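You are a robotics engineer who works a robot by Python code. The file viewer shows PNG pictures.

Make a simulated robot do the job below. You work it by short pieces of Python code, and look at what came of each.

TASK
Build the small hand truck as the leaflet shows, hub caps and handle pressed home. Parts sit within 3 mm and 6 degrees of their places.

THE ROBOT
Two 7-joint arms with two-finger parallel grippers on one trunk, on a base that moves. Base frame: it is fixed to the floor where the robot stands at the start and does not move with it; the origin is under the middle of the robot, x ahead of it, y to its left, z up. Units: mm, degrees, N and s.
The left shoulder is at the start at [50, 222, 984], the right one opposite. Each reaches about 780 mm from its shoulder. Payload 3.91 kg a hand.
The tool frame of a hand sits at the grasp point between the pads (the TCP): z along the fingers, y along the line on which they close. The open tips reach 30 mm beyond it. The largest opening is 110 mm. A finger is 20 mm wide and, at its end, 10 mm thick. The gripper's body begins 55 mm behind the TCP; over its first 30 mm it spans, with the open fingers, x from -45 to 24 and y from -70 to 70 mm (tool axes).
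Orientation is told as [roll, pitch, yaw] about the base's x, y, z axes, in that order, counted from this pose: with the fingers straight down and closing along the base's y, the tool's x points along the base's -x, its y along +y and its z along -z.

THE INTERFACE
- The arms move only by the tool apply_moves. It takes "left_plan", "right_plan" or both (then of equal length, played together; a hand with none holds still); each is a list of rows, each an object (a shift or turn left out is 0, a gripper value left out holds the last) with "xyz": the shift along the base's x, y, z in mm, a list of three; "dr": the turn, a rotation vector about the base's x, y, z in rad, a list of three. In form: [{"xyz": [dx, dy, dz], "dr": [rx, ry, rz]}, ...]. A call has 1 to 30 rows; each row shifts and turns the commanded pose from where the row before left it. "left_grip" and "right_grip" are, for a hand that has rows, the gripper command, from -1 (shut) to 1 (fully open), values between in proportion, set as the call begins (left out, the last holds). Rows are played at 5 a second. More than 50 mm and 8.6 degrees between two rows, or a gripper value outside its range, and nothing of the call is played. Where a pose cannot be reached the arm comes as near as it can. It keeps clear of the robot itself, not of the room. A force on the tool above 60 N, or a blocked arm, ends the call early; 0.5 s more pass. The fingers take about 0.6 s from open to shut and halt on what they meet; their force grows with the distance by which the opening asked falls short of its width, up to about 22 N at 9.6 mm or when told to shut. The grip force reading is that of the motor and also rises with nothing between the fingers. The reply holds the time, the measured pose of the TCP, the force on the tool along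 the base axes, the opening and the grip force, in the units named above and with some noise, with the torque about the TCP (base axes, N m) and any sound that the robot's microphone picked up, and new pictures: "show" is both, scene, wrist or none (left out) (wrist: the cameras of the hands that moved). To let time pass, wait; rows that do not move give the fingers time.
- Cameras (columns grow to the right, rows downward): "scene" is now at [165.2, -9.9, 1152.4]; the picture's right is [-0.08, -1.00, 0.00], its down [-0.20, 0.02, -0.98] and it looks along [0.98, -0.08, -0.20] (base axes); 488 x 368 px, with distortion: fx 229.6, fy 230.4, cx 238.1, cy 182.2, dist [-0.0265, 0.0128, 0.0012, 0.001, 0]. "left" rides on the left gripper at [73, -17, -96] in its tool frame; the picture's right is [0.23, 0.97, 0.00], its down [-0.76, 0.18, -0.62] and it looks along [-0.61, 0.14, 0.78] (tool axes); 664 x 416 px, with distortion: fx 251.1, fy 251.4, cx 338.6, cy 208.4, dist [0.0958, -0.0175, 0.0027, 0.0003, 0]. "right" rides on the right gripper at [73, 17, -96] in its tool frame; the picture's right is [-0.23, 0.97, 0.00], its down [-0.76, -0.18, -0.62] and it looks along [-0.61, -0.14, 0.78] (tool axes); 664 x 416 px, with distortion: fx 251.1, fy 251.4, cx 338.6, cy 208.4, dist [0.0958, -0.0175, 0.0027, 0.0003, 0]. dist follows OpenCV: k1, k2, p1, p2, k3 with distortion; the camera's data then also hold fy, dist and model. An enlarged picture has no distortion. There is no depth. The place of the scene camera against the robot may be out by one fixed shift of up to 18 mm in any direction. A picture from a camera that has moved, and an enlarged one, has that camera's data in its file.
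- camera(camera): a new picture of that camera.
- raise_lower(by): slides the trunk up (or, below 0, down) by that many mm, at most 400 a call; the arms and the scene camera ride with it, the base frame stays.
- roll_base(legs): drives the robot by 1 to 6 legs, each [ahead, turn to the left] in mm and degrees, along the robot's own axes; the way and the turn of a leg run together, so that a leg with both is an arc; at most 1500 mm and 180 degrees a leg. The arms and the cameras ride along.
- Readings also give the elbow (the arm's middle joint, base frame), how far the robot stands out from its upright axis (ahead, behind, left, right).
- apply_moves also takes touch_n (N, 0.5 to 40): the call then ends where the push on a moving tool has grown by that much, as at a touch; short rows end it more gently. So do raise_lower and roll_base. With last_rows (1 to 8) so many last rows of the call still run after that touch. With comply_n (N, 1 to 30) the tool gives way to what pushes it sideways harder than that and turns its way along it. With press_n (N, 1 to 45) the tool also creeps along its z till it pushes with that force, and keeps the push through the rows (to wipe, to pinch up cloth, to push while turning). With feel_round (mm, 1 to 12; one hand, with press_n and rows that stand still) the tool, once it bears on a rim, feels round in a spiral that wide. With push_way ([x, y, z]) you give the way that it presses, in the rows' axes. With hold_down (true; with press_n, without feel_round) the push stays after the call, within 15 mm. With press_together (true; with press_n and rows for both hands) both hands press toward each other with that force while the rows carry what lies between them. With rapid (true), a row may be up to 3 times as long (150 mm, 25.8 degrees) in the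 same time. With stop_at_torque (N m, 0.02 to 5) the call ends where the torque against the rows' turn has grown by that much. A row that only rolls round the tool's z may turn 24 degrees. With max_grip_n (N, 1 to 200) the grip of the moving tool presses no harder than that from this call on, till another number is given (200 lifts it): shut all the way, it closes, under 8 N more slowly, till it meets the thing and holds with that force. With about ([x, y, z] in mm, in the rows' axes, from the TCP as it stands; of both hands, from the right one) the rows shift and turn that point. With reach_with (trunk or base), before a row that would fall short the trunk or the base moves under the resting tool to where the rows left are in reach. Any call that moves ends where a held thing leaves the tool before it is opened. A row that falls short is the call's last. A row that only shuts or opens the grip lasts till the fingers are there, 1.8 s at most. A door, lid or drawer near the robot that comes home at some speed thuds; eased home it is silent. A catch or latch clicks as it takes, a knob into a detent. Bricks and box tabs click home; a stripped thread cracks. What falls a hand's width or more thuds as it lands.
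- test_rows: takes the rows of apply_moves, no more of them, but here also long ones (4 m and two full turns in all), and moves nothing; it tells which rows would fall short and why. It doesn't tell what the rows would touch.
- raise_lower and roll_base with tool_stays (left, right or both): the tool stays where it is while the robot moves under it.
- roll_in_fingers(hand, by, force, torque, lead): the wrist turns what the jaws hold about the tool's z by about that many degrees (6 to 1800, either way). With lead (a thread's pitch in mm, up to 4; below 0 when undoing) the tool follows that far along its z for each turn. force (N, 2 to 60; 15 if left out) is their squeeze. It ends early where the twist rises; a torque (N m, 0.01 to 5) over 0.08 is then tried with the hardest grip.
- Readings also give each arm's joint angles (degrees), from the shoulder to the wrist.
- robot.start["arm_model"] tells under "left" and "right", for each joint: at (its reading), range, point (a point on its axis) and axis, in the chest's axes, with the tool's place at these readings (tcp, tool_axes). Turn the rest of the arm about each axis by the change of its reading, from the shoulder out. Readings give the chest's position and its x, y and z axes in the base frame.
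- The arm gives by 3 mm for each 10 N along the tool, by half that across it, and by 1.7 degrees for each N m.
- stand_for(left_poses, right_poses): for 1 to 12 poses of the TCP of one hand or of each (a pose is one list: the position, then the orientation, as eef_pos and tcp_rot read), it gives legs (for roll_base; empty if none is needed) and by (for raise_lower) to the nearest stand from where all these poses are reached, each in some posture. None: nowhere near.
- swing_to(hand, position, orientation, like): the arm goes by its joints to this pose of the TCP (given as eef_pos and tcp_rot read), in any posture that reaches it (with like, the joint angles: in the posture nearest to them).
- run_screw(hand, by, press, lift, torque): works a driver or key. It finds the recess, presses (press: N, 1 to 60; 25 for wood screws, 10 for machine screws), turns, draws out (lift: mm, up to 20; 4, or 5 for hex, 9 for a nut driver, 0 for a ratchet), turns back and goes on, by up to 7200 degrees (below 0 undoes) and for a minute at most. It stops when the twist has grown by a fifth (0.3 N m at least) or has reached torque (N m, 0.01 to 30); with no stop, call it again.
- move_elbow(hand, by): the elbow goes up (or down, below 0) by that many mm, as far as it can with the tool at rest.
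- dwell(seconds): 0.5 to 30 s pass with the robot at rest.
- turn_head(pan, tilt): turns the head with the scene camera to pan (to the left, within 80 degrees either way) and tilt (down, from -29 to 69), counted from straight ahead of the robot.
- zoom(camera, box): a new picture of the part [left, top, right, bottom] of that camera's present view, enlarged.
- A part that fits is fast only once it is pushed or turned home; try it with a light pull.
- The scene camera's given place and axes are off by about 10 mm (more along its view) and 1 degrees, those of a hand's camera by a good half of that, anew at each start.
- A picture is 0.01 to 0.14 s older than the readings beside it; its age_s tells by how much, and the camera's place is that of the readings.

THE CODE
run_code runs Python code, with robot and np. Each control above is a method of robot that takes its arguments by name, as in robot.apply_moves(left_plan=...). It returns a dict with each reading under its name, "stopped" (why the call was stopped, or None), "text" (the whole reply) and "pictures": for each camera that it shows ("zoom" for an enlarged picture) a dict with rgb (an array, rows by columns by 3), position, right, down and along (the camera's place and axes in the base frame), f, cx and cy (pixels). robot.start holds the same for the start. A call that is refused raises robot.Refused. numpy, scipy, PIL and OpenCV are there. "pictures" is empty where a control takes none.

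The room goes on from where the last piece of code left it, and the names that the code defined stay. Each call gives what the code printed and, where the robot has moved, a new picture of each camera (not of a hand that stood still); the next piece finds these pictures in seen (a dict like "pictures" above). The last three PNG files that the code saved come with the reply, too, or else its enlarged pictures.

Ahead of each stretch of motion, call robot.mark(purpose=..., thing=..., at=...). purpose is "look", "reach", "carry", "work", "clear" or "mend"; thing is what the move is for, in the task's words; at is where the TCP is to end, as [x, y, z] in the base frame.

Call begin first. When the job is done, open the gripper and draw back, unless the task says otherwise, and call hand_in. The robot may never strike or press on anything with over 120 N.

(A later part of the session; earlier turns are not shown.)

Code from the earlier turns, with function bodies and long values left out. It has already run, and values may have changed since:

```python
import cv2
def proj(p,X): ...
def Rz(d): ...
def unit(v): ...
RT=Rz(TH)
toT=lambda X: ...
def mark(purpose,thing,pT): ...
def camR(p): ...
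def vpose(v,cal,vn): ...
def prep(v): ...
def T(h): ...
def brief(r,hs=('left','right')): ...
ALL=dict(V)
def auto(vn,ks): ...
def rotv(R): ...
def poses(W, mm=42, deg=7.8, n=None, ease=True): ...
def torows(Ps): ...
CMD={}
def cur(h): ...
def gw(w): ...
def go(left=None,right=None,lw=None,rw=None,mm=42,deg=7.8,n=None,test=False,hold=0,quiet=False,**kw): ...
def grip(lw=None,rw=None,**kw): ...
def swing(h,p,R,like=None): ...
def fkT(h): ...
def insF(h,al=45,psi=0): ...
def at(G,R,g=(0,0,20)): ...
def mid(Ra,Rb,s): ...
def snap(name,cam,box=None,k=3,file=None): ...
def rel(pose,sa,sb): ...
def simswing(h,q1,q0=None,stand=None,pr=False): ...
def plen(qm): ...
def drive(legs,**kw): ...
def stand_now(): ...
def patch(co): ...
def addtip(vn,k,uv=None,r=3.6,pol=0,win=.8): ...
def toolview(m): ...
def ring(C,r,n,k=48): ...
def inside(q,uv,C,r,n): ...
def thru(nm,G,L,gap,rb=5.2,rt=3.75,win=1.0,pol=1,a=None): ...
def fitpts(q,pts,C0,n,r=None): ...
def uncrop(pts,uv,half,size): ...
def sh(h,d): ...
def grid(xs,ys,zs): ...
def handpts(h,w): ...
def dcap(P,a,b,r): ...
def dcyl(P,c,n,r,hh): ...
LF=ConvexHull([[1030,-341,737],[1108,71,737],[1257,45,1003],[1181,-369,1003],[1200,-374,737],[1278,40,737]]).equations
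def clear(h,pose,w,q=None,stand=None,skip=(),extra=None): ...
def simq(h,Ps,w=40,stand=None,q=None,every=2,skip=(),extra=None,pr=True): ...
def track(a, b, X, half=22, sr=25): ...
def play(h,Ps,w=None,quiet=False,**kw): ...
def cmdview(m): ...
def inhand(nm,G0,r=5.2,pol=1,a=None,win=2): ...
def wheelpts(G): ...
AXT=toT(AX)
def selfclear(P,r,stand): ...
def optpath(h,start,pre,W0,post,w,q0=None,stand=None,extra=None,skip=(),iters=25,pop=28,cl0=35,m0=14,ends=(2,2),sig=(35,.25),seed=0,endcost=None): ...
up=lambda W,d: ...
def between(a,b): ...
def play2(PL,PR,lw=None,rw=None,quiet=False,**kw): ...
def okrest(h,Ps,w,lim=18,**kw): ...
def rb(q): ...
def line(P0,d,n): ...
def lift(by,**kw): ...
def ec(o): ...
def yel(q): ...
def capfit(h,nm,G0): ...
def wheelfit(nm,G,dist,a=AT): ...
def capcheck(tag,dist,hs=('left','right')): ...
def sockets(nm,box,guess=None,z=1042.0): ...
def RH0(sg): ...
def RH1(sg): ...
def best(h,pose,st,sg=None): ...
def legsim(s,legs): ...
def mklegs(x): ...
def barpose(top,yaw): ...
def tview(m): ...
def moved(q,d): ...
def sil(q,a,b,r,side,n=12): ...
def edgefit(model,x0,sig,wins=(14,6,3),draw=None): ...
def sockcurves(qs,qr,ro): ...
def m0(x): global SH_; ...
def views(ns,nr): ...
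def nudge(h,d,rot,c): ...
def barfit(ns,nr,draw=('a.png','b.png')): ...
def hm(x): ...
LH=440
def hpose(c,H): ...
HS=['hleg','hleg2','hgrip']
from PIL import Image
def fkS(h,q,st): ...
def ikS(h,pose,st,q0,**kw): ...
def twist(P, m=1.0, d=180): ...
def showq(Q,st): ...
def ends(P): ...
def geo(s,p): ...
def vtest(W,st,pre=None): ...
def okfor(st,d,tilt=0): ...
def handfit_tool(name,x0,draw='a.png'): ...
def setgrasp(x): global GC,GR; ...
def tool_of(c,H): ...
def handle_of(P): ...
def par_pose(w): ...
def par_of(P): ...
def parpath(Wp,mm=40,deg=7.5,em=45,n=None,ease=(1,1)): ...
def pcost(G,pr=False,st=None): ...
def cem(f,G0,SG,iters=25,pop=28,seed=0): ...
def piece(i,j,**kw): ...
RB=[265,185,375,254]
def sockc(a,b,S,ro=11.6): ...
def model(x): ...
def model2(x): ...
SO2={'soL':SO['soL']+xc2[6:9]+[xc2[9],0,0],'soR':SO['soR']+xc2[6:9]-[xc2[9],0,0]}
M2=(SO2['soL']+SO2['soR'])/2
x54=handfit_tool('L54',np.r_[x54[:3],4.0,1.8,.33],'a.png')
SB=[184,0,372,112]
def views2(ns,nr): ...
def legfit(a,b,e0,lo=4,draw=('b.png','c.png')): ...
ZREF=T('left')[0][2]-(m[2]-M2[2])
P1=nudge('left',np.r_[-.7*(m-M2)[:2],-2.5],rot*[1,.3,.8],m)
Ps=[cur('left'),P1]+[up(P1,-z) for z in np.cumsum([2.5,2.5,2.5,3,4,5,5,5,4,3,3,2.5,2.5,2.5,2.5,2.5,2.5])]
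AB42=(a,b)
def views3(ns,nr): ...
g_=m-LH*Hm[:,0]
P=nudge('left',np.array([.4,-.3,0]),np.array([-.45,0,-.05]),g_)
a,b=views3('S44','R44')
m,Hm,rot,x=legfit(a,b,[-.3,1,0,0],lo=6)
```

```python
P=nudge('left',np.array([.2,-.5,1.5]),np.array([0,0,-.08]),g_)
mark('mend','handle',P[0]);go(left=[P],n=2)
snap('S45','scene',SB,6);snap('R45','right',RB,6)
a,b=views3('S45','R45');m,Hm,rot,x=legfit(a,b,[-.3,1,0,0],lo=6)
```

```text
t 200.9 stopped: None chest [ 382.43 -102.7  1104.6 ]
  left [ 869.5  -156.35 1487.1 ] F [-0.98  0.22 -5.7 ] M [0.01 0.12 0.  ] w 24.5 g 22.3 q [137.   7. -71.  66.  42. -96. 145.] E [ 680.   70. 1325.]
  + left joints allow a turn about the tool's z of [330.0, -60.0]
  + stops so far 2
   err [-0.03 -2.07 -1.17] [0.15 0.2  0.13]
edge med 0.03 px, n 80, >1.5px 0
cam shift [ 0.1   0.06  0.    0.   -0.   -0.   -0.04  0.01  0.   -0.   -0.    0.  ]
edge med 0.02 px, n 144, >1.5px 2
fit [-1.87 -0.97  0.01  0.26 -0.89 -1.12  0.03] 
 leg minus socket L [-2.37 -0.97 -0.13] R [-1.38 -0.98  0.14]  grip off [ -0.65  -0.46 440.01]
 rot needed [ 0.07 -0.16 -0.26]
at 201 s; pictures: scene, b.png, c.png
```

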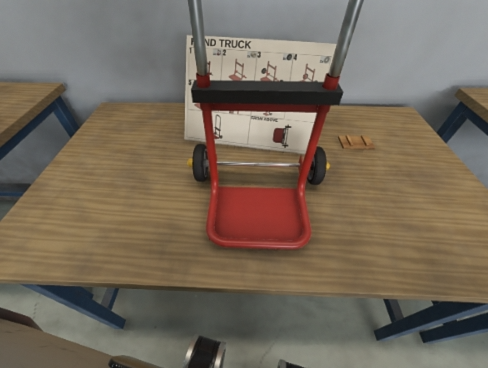

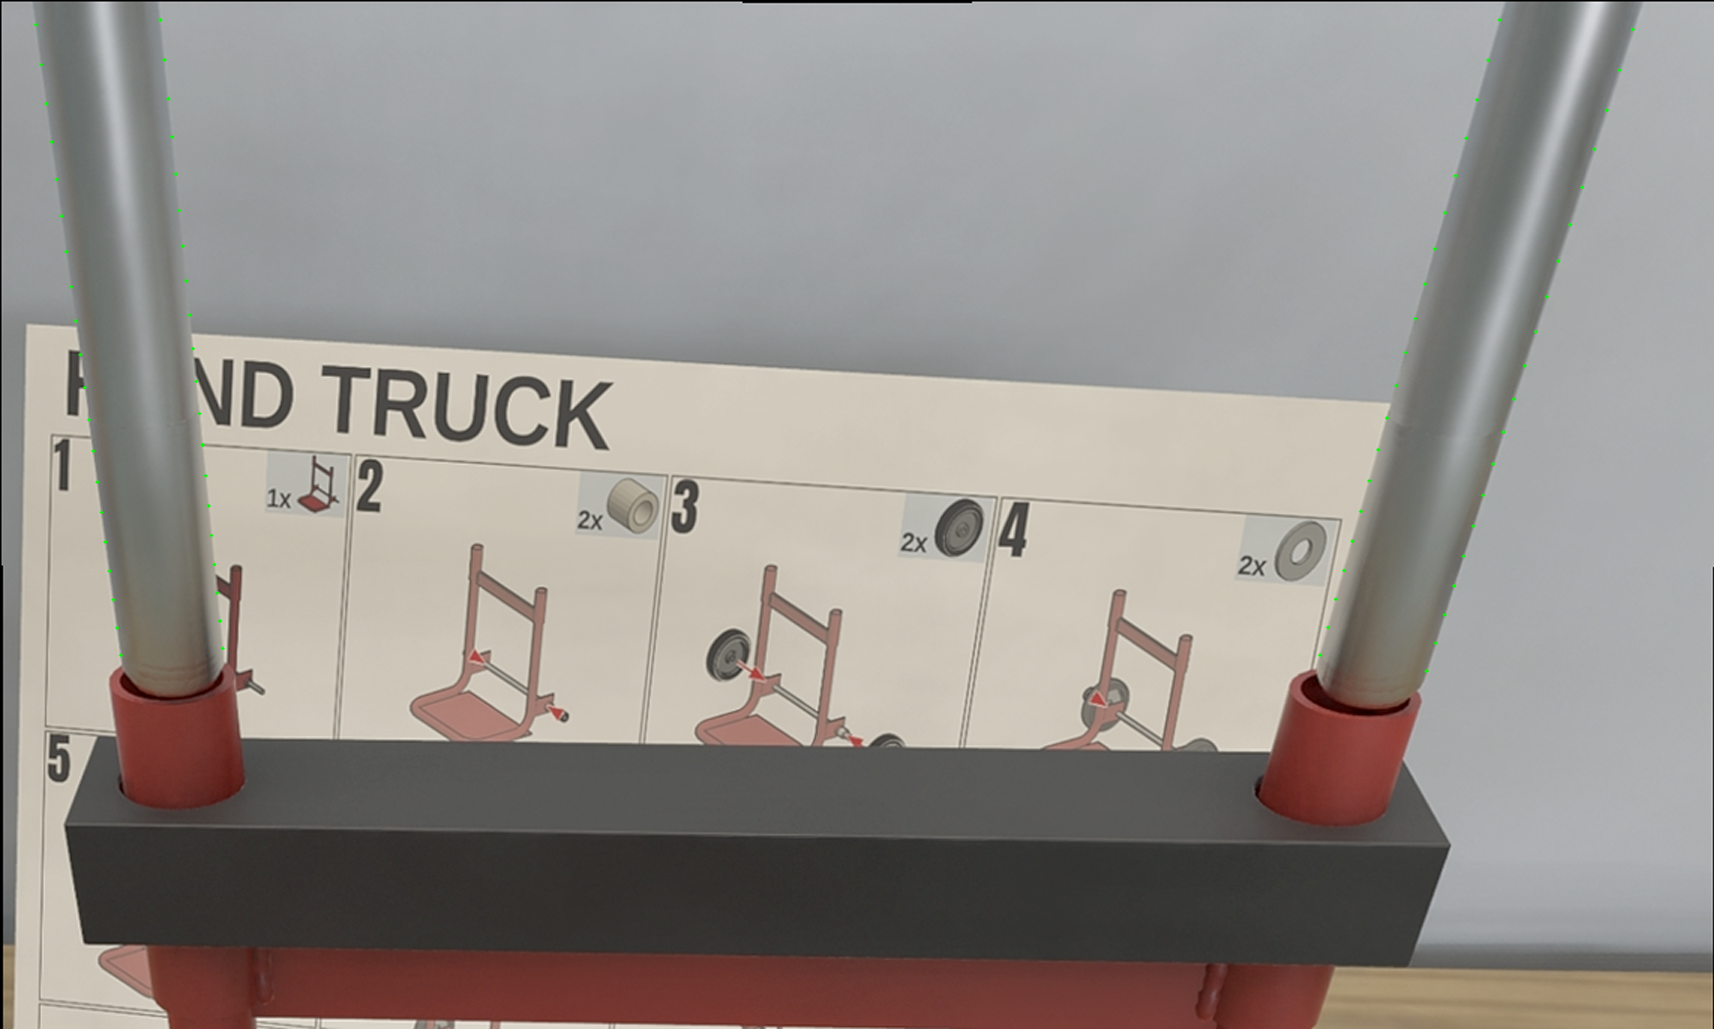

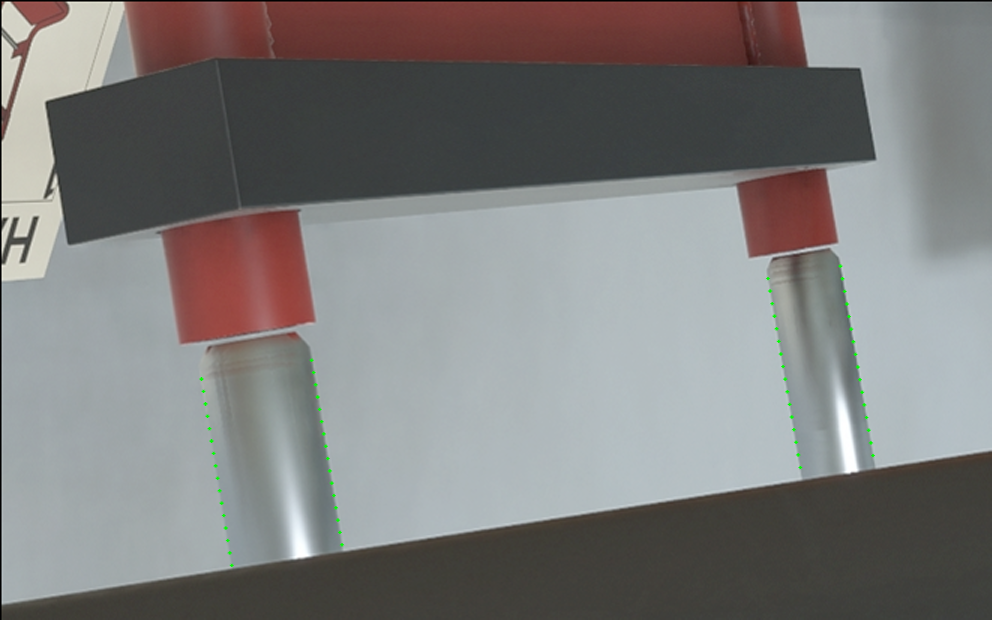

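```python
P=nudge('left',np.array([1.7,0,-.6]),np.array([0,0,-.15]),m)
mark('carry','handle',P[0]);go(left=[P],n=2)
snap('S46','scene',SB,6);snap('R46','right',RB,6)
a,b=views3('S46','R46');m,Hm,rot,x=legfit(a,b,[-.3,-.5,1.01,0],lo=6)
```

```text
t 201.6 stopped: None chest [ 382.53 -102.72 1104.6 ]
  left [ 871.2  -157.36 1487.6 ] F [ 0.41 -0.75 -5.4 ] M [0.01 0.14 0.01] w 24.5 g 22.0 q [137.   7. -71.  66.  42. -96. 145.] E [ 680.   71. 1326.]
  + left joints allow a turn about the tool's z of [330.0, -60.0]
  + stops so far 2
   err [-0.05 -3.13 -0.07] [0.15 0.2  0.28]
edge med 0.01 px, n 80, >1.5px 0
cam shift [ 0.11  0.03  0.    0.   -0.   -0.   -0.03  0.   -0.   -0.   -0.    0.  ]
edge med 0.07 px, n 159, >1.5px 4
fit [-0.19 -1.37  0.61  0.27 -1.16 -1.82  0.04] 
 leg minus socket L [-0.7  -1.36  0.52] R [ 0.32 -1.38  0.71]  grip off [  0.63  -1.02 440.61]
 rot needed [ 0.05 -0.11 -0.27]
at 202 s; pictures: scene, b.png, c.png
```

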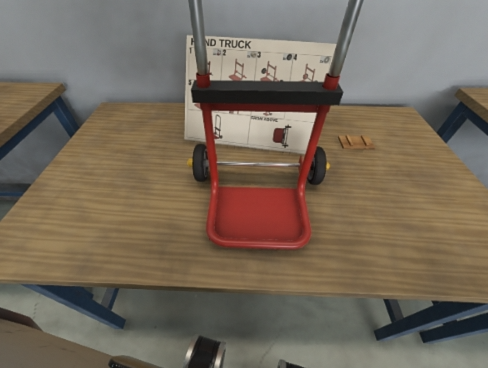

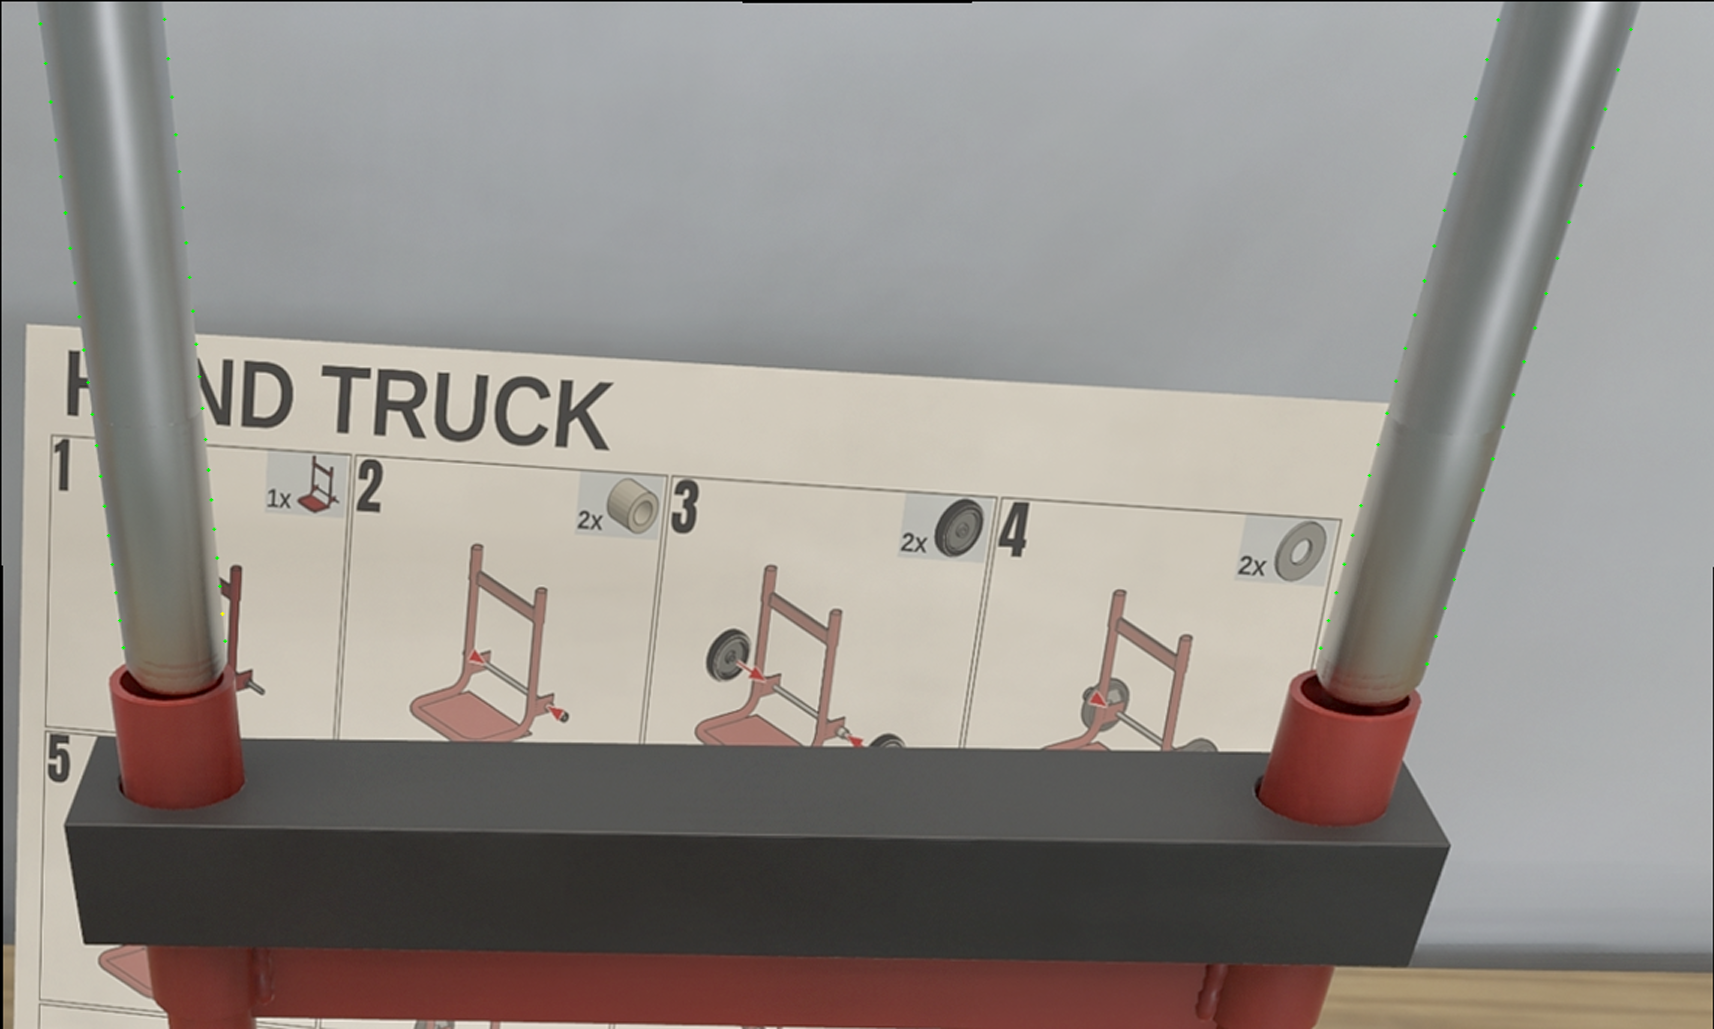

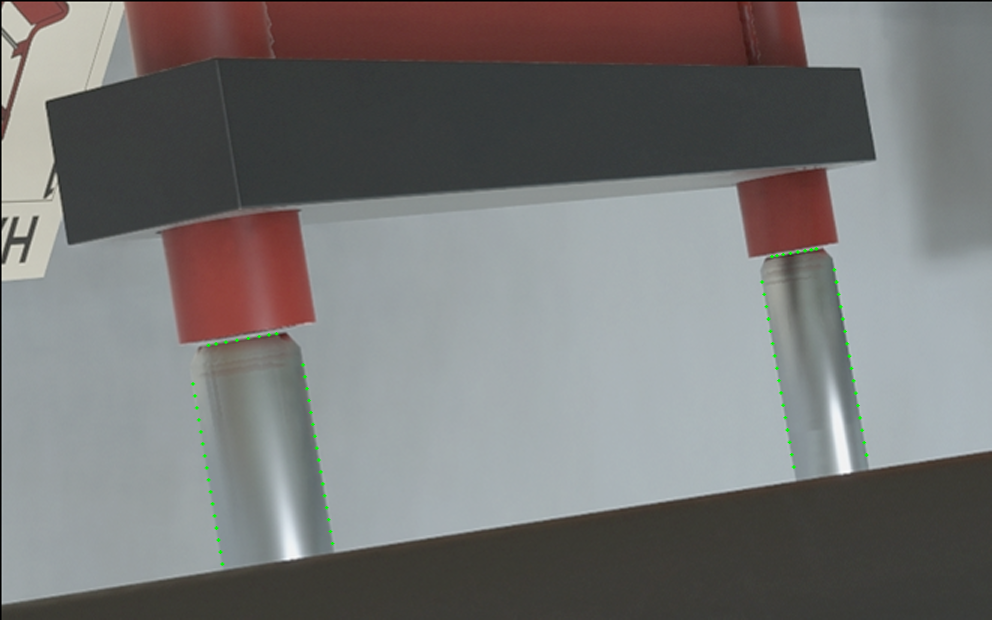

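```python
ZREF=1486.2
P1=nudge('left',np.array([.2,.7,-1.5]),np.zeros(3),m)
Ps=[cur('left'),P1]+[up(P1,-z) for z in np.cumsum([2,2.5,2.5,3,4,5,5,5,4,3,3,2.5,2.5,2.5,2.5,2.5])]
mark('carry','handle',up(P1,-45)[0]);r=play('left',Ps,touch_n=7);print('depth',ZREF-T('left')[0][2])
snap('S47','scene',SB,6,'b.png');snap('R47','right',RB,6,'c.png')
```

```text
t 205.0 stopped: stopped in row 15 (left hand): the force on the tool changed by as much as was asked; the commanded pose now lies on the row's line, as far along as the tool got chest [ 382.6  -102.93 1104.5 ]
  left [ 871.8  -154.81 1446.1 ] F [ 0.72 -0.69 -5.2 ] M [ 0.15 -0.05  0.  ] w 24.3 g 22.3 q [132.  11. -71.  78.  39. -99. 151.] E [ 701.   91. 1302.]
  + left joints allow a turn about the tool's z of [340.0, -60.0]
  + heard snap
  + stops so far 2
  + stopped in row 15 (left hand) the force on the tool changed by as much as was asked; the commanded pose now lies on the row's line, as far along as the tool got
   err [ 0.35 -1.28 11.43] [ 0.05 -0.3  -0.32]
depth 40.100000000000136
at 205 s; pictures: scene, left, b.png, c.png
```

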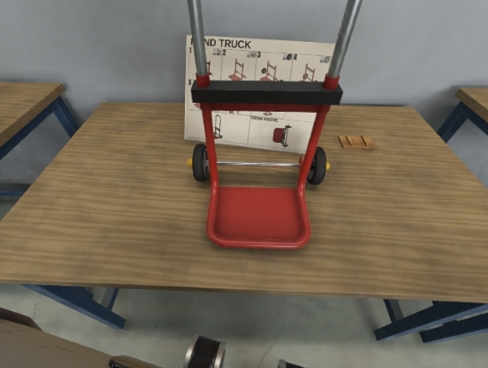

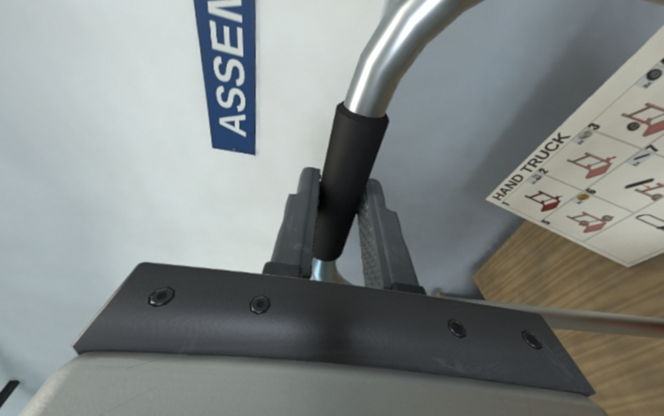

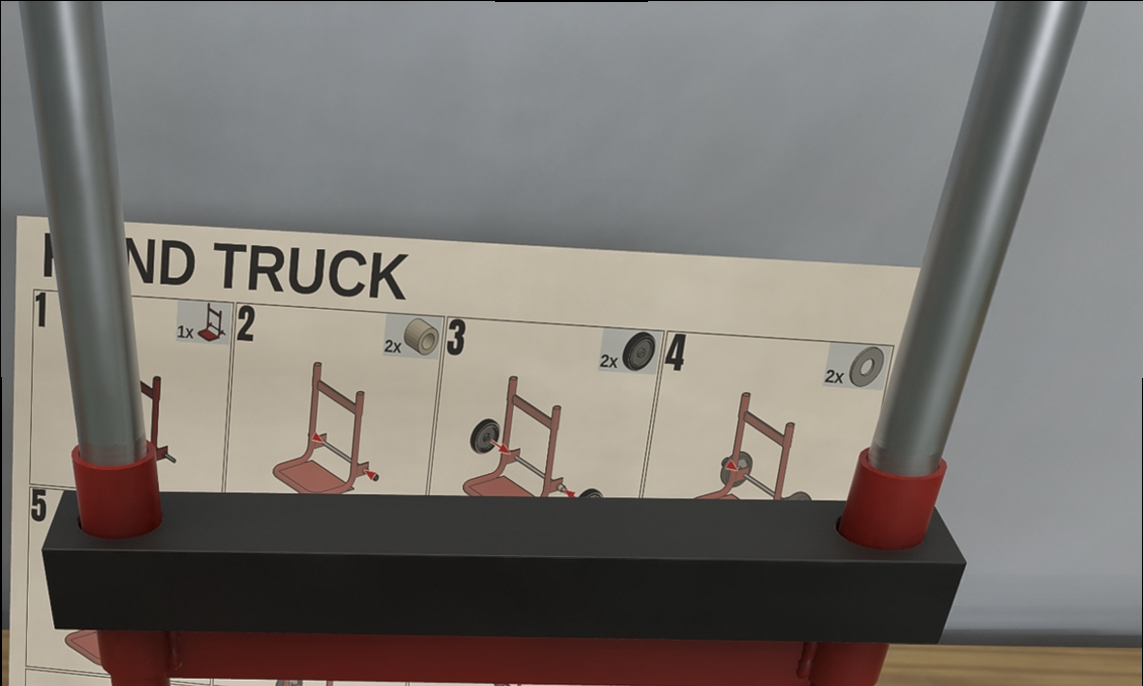

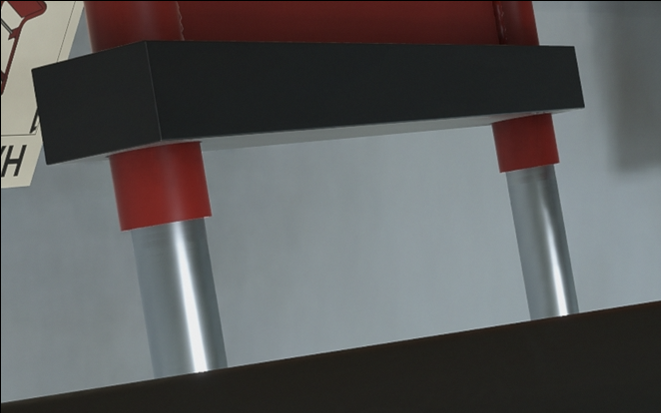

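```python
CMD['left']=T('left');P1=cur('left')
Ps=[up(P1,-1.5*i) for i in range(15)]
mark('work','handle',up(P1,-5)[0]);r=play('left',Ps,touch_n=28);print('depth',ZREF-T('left')[0][2])
snap('S48','scene',SB,6,'b.png');snap('R48','right',RB,6,'c.png')
snap('L55','left',[230,0,664,416],2);x55=handfit_tool('L55',x54,'a.png')
```

```text
t 207.3 stopped: stopped in row 9 (left hand): the force on the tool changed by as much as was asked; the commanded pose now lies on the row's line, as far along as the tool got chest [ 382.2  -102.98 1104.3 ]
  left [ 872.01 -154.74 1445.9 ] F [ 1.08 -1.94 -2.2 ] M [ 0.25 -0.08  0.12] w 24.3 g 21.9 q [131.  11. -71.  78.  38. -99. 151.] E [ 704.   92. 1303.]
  + left joints allow a turn about the tool's z of [340.0, -60.0]
  + stops so far 2
  + stopped in row 9 (left hand) the force on the tool changed by as much as was asked; the commanded pose now lies on the row's line, as far along as the tool got
   err [ 0.21  0.08 20.8 ] [-0.  -0.6  0. ]
depth 40.299999999999955
edge med 0.06 px, n 66, >1.5px 0
L55 [0.73 0.33 2.37 3.13 1.73 0.33]
at 207 s; pictures: scene, b.png, c.png, a.png
```

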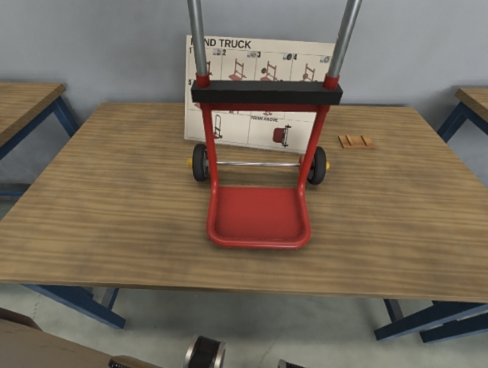

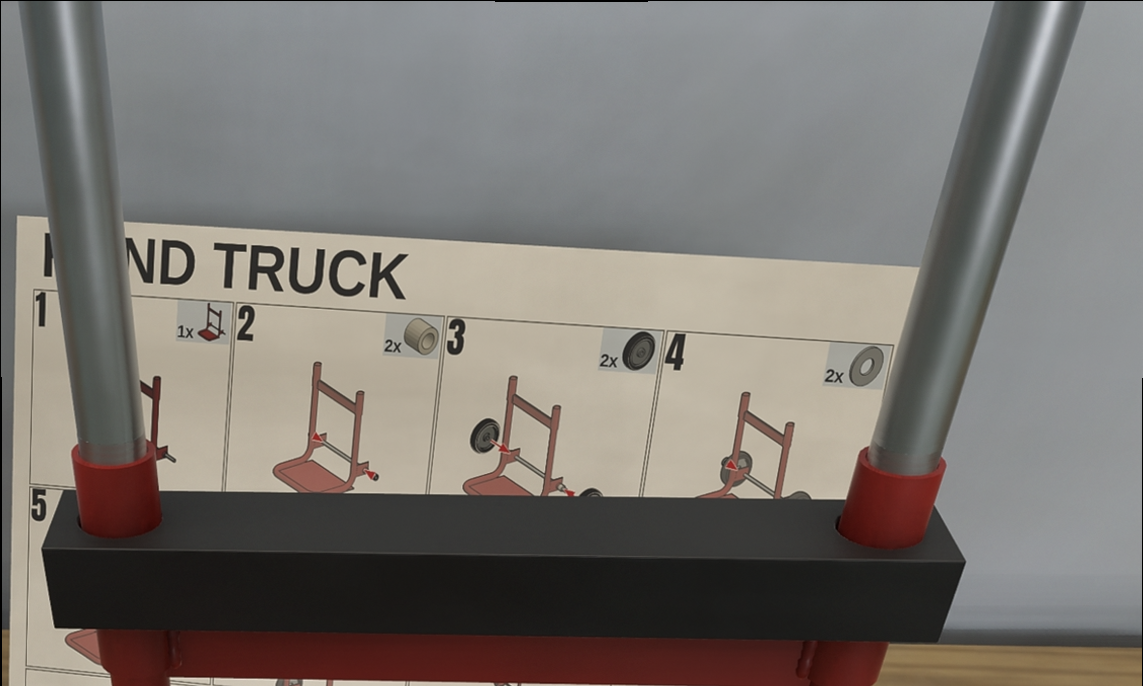

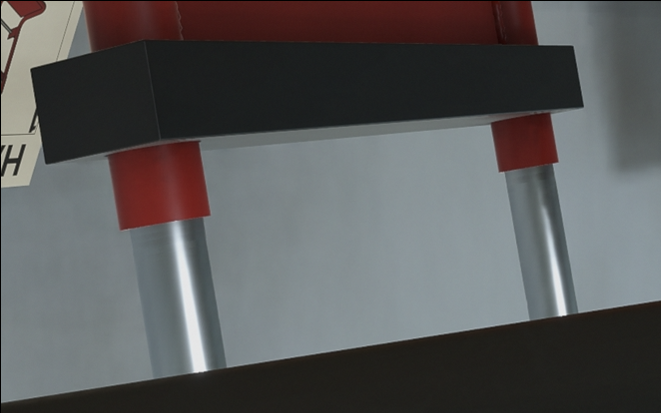

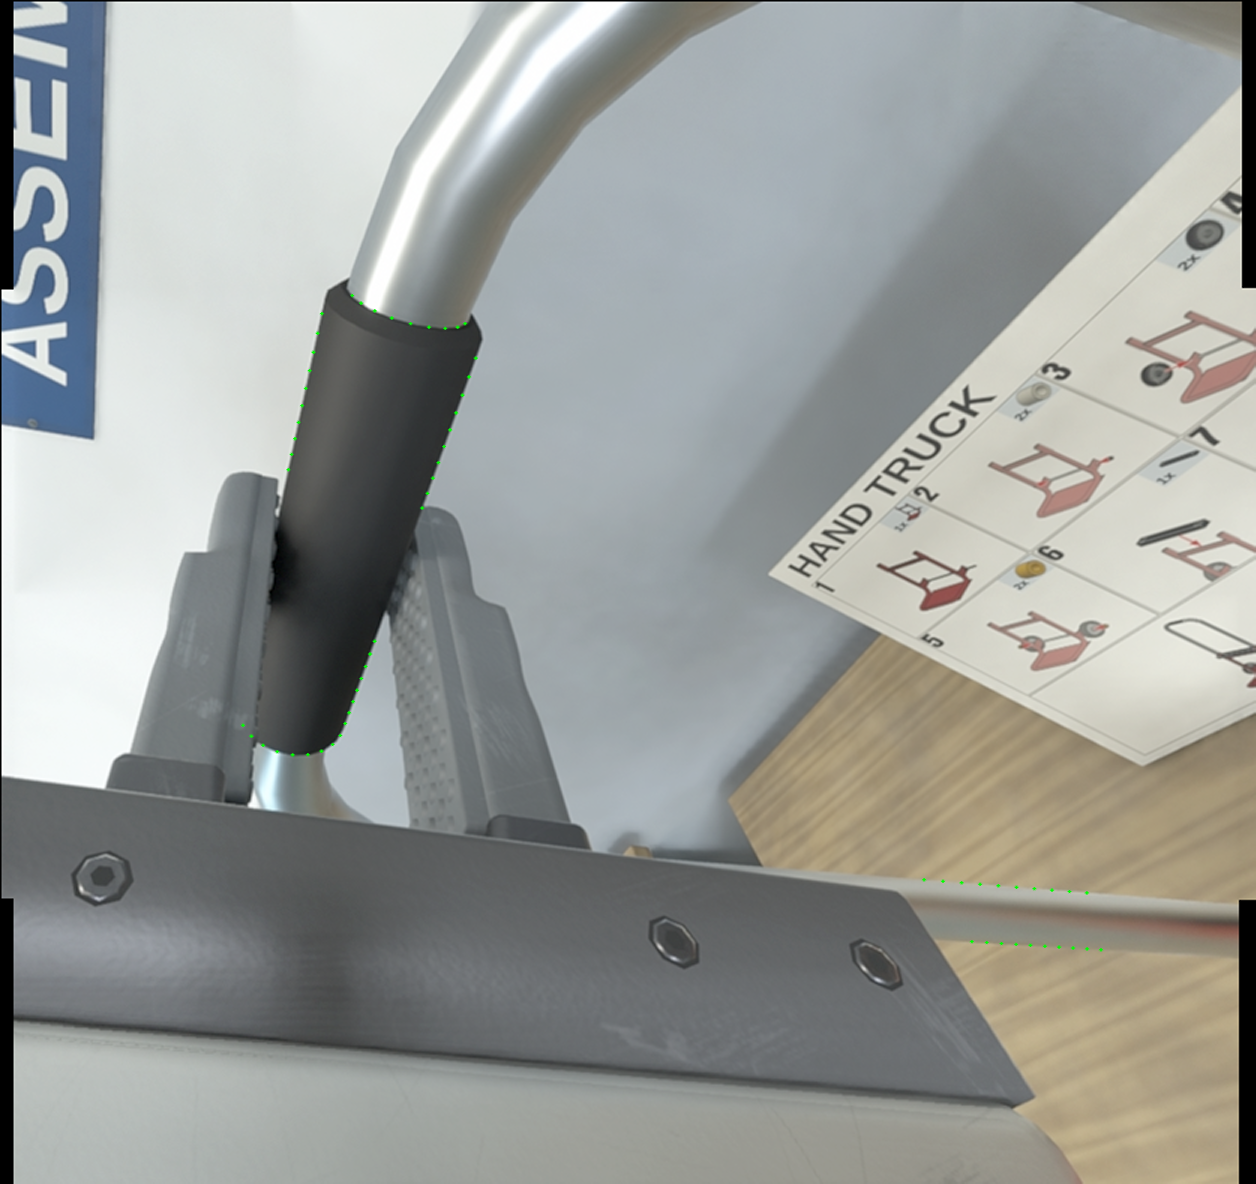

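```python
CMD['left']=T('left');P1=cur('left');PH=P1
mark('work','handle',up(P1,1)[0]);r=go(left=[up(P1,3.5)],n=3,hold=2);print('depth',ZREF-T('left')[0][2])
snap('S49','scene',SB,6,'b.png');snap('R49','right',RB,6,'c.png')
def seams(ns):
    rows=[]
    for n in ns:
        im=ALL[n]['rgb'];rows.append(np.vstack([cv2.resize(im[410:495,x0:x0+110],None,fx=4,fy=4,interpolation=cv2.INTER_CUBIC) for x0 in (60,850)]))
    Image.fromarray(np.clip((np.hstack(rows).astype(float)-40)*1.8,0,255).astype(np.uint8)).save('a.png')
seams(['S47','S48','S49'])
```

```text
t 208.4 stopped: None chest [ 382.9  -102.16 1105.4 ]
  left [ 871.58 -154.18 1446.5 ] F [ -1.67  -1.31 -12.1 ] M [0.2  0.09 0.07] w 24.3 g 21.7 q [131.  11. -70.  77.  39. -99. 150.] E [ 705.   89. 1304.]
  + left_mean force [-0.74, -1.51, -10.74]
  + right_mean force [0.34, -0.1, -0.09]
  + left joints allow a turn about the tool's z of [340.0, -60.0]
  + stops so far 2
   err [-0.44  0.56 -2.9 ] [-0.1   1.3  -0.01]
depth 39.700000000000045
at 208 s; pictures: scene, b.png, c.png, a.png
```

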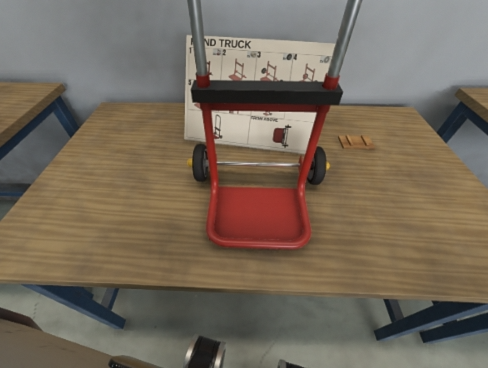

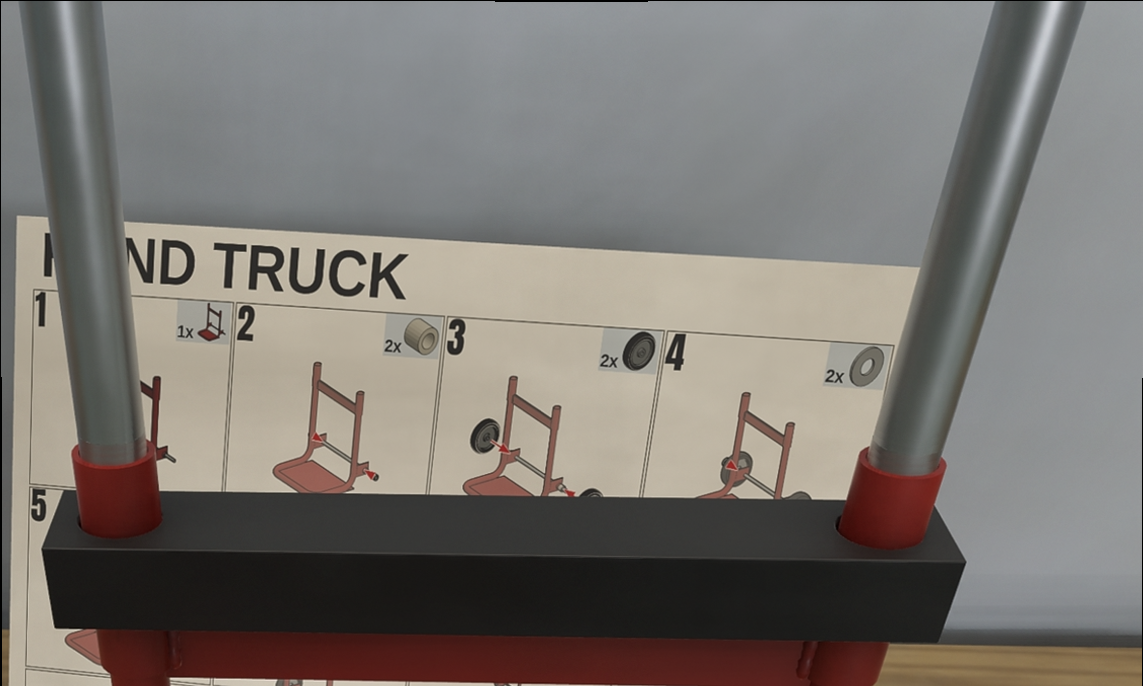

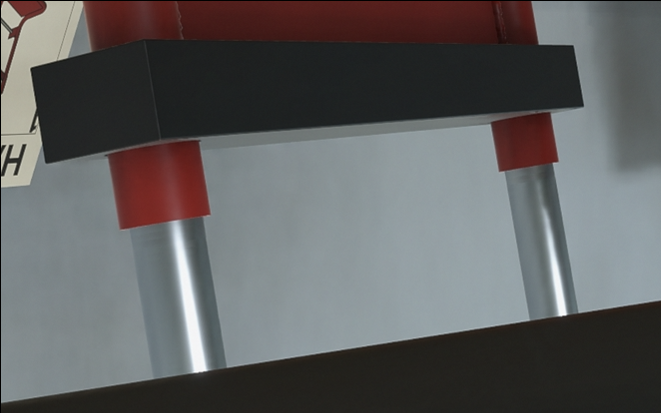

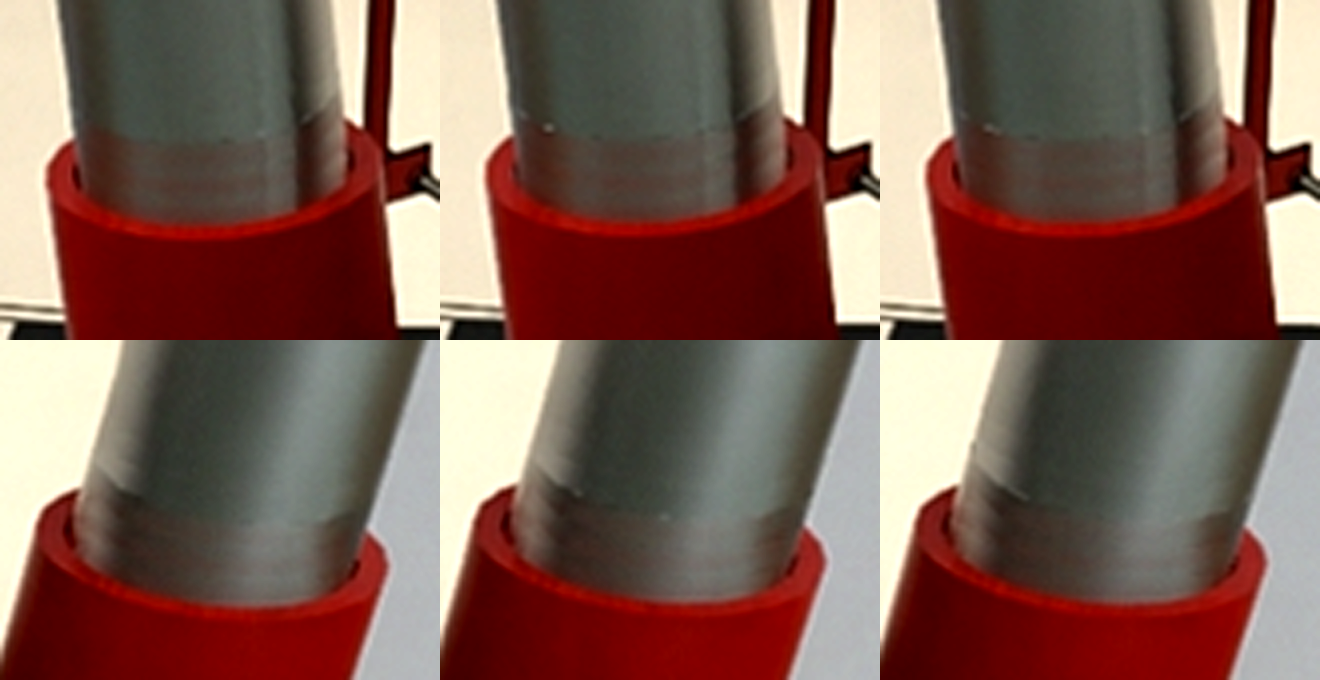

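```python
print(LF)
qs=tview(ALL['S35']);pl=LF[0]
def hit(q,uv,pl):
    d=camR(q)@[(uv[0]-q['cx'])/q['f'],(uv[1]-q['cy'])/q['f'],1];t=-(pl[:3]@q['position']+pl[3])/(pl[:3]@d);return q['position']+t*d
for pl in LF: print(hit(qs,(666,392),pl).round())
pl=[p for p in LF if p[0]<-.5][0];Cc=hit(qs,(666,392),pl);nrm=unit(pl[:3]);ex=unit(np.cross([0,0,1],nrm));ey=np.cross(ex,nrm);print(Cc,ex,ey)
snap('S50','scene',[180,100,261,161],6)
res=[]
for n,mm_ in ALL.items():
    try:
        q=dict(mm_);q['position']=toT(mm_['position']);q['right'],q['down'],q['along']=(RT.T@camR(mm_)).T
        if (Cc-q['position'])@q['along']<50: continue
        uv=proj(q,[Cc-40*ey,Cc+40*ey]);H_,W_=q['rgb'].shape[:2]
        if (uv>0).all() and (uv[:,0]<W_).all() and (uv[:,1]<H_).all(): res.append((np.linalg.norm(uv[0]-uv[1])/80,n))
    except Exception as e: pass
res.sort(reverse=True);print([(round(a_,2),n) for a_,n in res[:14]])
def rect(n,s=10,w=28,h=48):
    q=tview(ALL[n]);X,Y=np.meshgrid(np.arange(-w*s,w*s)/s,np.arange(-h*s,h*s)/s);uv=proj(q,(Cc+X[...,None]*ex+Y[...,None]*ey).reshape(-1,3)).reshape(X.shape+(2,)).astype(np.float32)
    return cv2.remap(q['rgb'],uv[...,0],uv[...,1],cv2.INTER_CUBIC)
Image.fromarray(np.vstack([np.hstack([rect(n,4) for _,n in res[i:i+7]]) for i in (0,7)])).save('a.png')
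```

```text
[[   -0.19    -0.98     0.    -142.04]
 [   -0.85     0.16     0.5    562.17]
 [    0.98    -0.18     0.07 -1299.27]
 [    0.98    -0.18     0.08 -1305.22]
 [   -0.85     0.16     0.49   570.64]
 [    0.18     0.98    -0.    -265.42]
 [    0.       0.      -1.     737.  ]
 [    0.       0.      -1.     737.  ]]
[ 103. -157. 1481.]
[1113.  -41.  784.]
[1271.  -23.  675.]
[1272.  -23.  675.]
[1114.  -41.  784.]
[1485.    1.  527.]
[1181.  -34.  737.]
[1181.  -34.  737.]
[1112.7   -41.41  784.2 ] [-0.18 -0.98  0.  ] [-0.49  0.09 -0.87]
[(np.float64(2.7), 'L5'), (np.float64(2.54), 'L48'), (np.float64(2.16), 'L4'), (np.float64(1.94), 'S50'), (np.float64(1.92), 'R25'), (np.float64(1.76), 'S28'), (np.float64(1.76), 'S32'), (np.float64(1.59), 'R11'), (np.float64(1.41), 'S21'), (np.float64(1.38), 'S11'), (np.float64(1.38), 'S3'), (np.float64(1.38), 'S6'), (np.float64(1.25), 'L53'), (np.float64(1.19), 'S1')]
at 208 s; pictures: a.png
```

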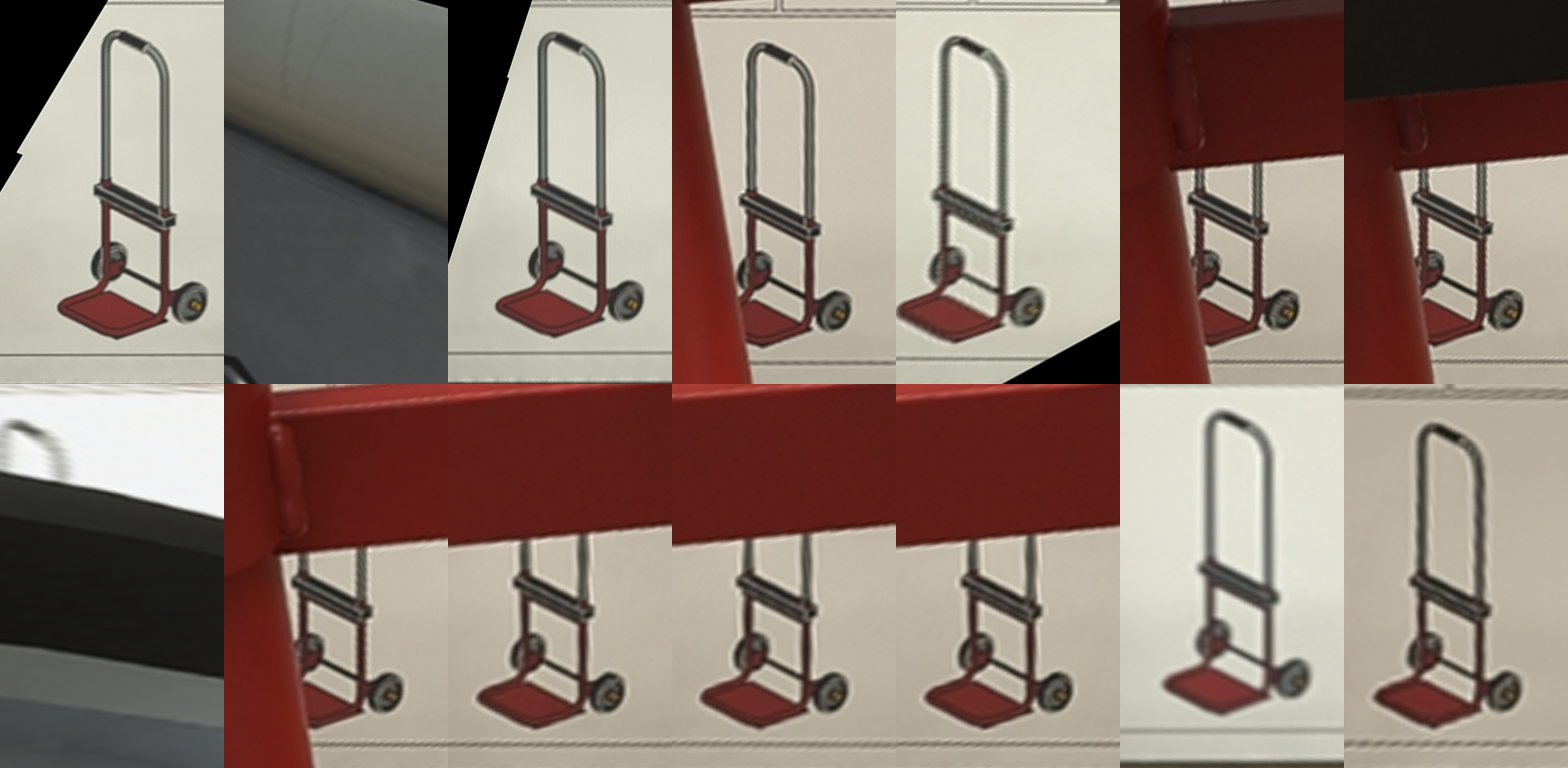

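```python
im=rect('L5',14);Image.fromarray(im).save('a.png')
from scipy.ndimage import gaussian_filter1d
def band(prof,lo,hi):
    p=prof[lo:hi];bg=np.median(np.r_[p[:5],p[-5:]]);g=gaussian_filter1d(p,2,order=1)
    th=bg-.45*(bg-np.percentile(p,8));i=np.where(p<th)[0];a_,b_=i[0],i[-1]
    e0=a_-(th-p[a_])/(p[a_-1]-p[a_]);e1=b_+(th-p[b_])/(p[b_+1]-p[b_]);return lo+(e0+e1)/2,e1-e0
for n,(ox,oy) in (('L5',(0,0)),('L4',(-37,4)),('S50',(-91,36))):
    G=rect(n,14).astype(float)[...,1]
    xl=np.mean([band(G[y+oy],330+ox,410+ox)[0] for y in range(330,600,10)]);xr=np.mean([band(G[y+oy],535+ox,620+ox)[0] for y in range(330,600,10)]);xm=(xl+xr)/2
    def ln(y0,hw,xs):
        pts=np.array([(x_,)+band(G[:,x_],int(y0+oy+.5*(x_-xm)-hw),int(y0+oy+.5*(x_-xm)+hw)) for x_ in (xm+np.array(xs)).astype(int)]);k=np.polyfit(pts[:,0]-xm,pts[:,1],1);return k[1],k[0],pts[:,2].mean()
    print(n,'legs',xl,xr,xr-xl,'grip',ln(152,50,range(-32,33,2)),'bar',ln(728,75,range(-70,70,4)),'axle',ln(970,35,range(-15,60,3)))
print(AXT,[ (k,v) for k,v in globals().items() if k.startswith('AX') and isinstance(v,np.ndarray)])
```

```text
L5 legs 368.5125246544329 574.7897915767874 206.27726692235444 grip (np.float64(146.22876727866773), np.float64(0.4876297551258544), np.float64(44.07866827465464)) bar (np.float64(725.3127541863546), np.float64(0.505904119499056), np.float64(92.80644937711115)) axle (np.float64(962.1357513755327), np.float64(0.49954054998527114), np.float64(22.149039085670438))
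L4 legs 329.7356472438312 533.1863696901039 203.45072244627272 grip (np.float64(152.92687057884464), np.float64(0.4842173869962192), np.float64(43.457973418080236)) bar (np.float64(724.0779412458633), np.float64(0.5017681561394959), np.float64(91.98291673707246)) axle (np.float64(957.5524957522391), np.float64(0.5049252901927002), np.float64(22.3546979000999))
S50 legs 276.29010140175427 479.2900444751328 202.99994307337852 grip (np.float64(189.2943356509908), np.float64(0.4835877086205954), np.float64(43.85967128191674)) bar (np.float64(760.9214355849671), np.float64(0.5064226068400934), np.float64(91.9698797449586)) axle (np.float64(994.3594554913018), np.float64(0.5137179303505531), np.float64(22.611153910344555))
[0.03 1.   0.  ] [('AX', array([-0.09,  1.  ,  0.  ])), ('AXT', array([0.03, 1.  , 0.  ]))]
at 208 s; pictures: a.png
```

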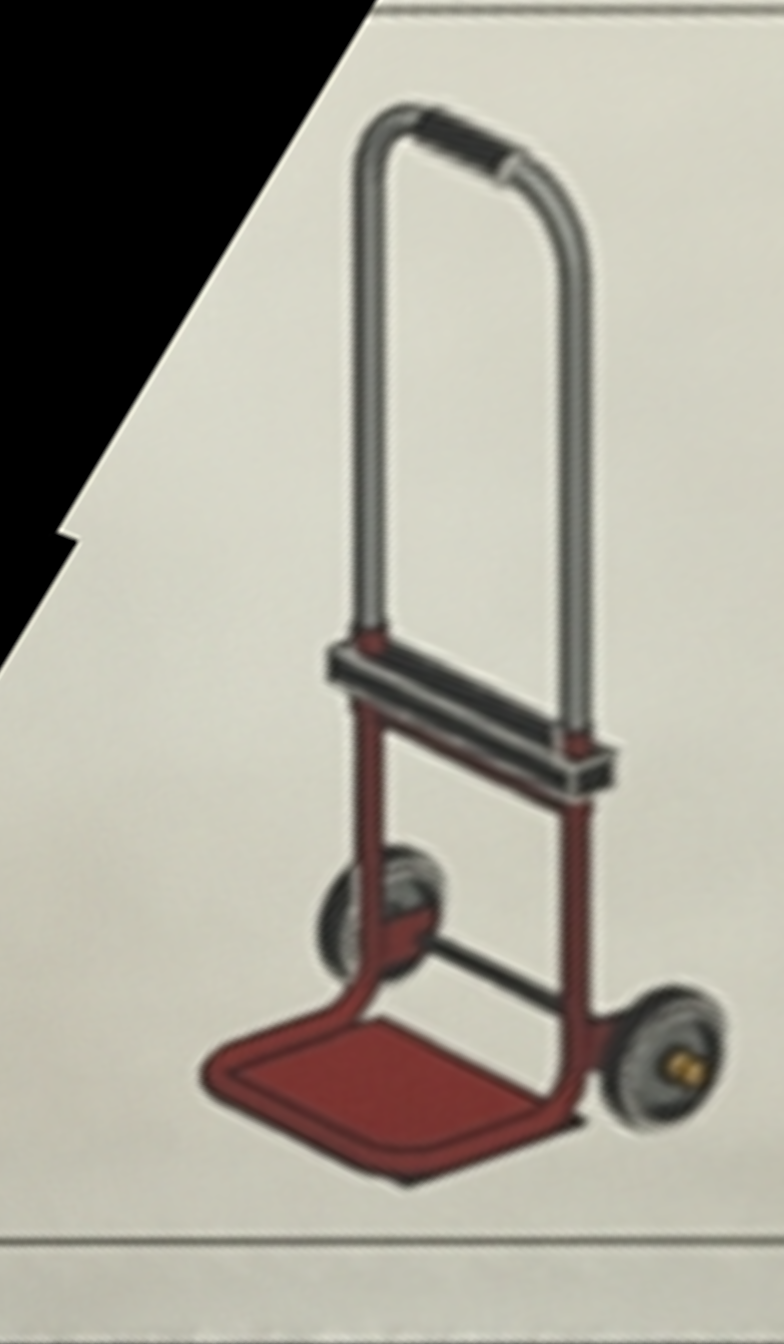

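```python
P1=up(cur('left'),-3.5)
W=[P1,(P1[0]+[-38,6,0],P1[1]),(P1[0]+[-125,150,-45],Rz(-18)@P1[1])]
Ps=poses(W);o=simq('left',Ps,70,skip=HS);print([round(selfclear(a_[5],a_[6],stand_now())) for a_ in o])
t_=robot.test_rows(left_plan=torows([cur('left')]+Ps))['text'];print(t_)
if 'every' in t_:
    mark('clear','handle',Ps[-1][0]);r=go(left=[P1],lw=70,n=2)
    if r['left_grip_width']>50 and not r['stopped']: play('left',Ps)
snap('S51','scene',[170,0,380,262],4,'a.png');snap('R50','right',[170,0,420,256],3,'b.png');snap('S52','scene',SB,6);snap('R52','right',RB,6)
Image.open('b.png').rotate(180).save('b.png')
```

```text
0 [ 872. -155. 1446.] [131.  11. -71.  79.  38. -99. 151.] e0 m16 c288 upL [ 705.   90. 1305.]
2 [ 818. -142. 1445.] [ 133.   14.  -67.   89.   42. -106.  153.] e0 m9 c288 plate [ 698.  106. 1312.]
4 [ 770.  -89. 1430.] [ 132.   25.  -58.  106.   51. -110.  153.] e0 m5 c288 plate [ 703.  165. 1297.]
6 [ 749.  -22. 1407.] [ 127.   39.  -47.  119.   61. -108.  150.] e0 m7 c288 plate [ 702.  233. 1260.]
7 [ 747.   -5. 1401.] [ 125.   43.  -45.  122.   64. -107.  149.] e0 m8 c288 plate [ 699.  251. 1247.]
  worst e 0 m 5 (288, 'plate')
[95, 94, 95, 77, 65, 64, 75, 84]
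left hand would fall short: row 5, 6, 7, 8 (row 5: the arm would meet the robot's body; short by 36.0 mm and 4.0 degrees; another posture of the arm reaches the last pose; with reach_with the robot looks for a place from which the rows are in reach)
at 208 s; pictures: scene, a.png, b.png
```

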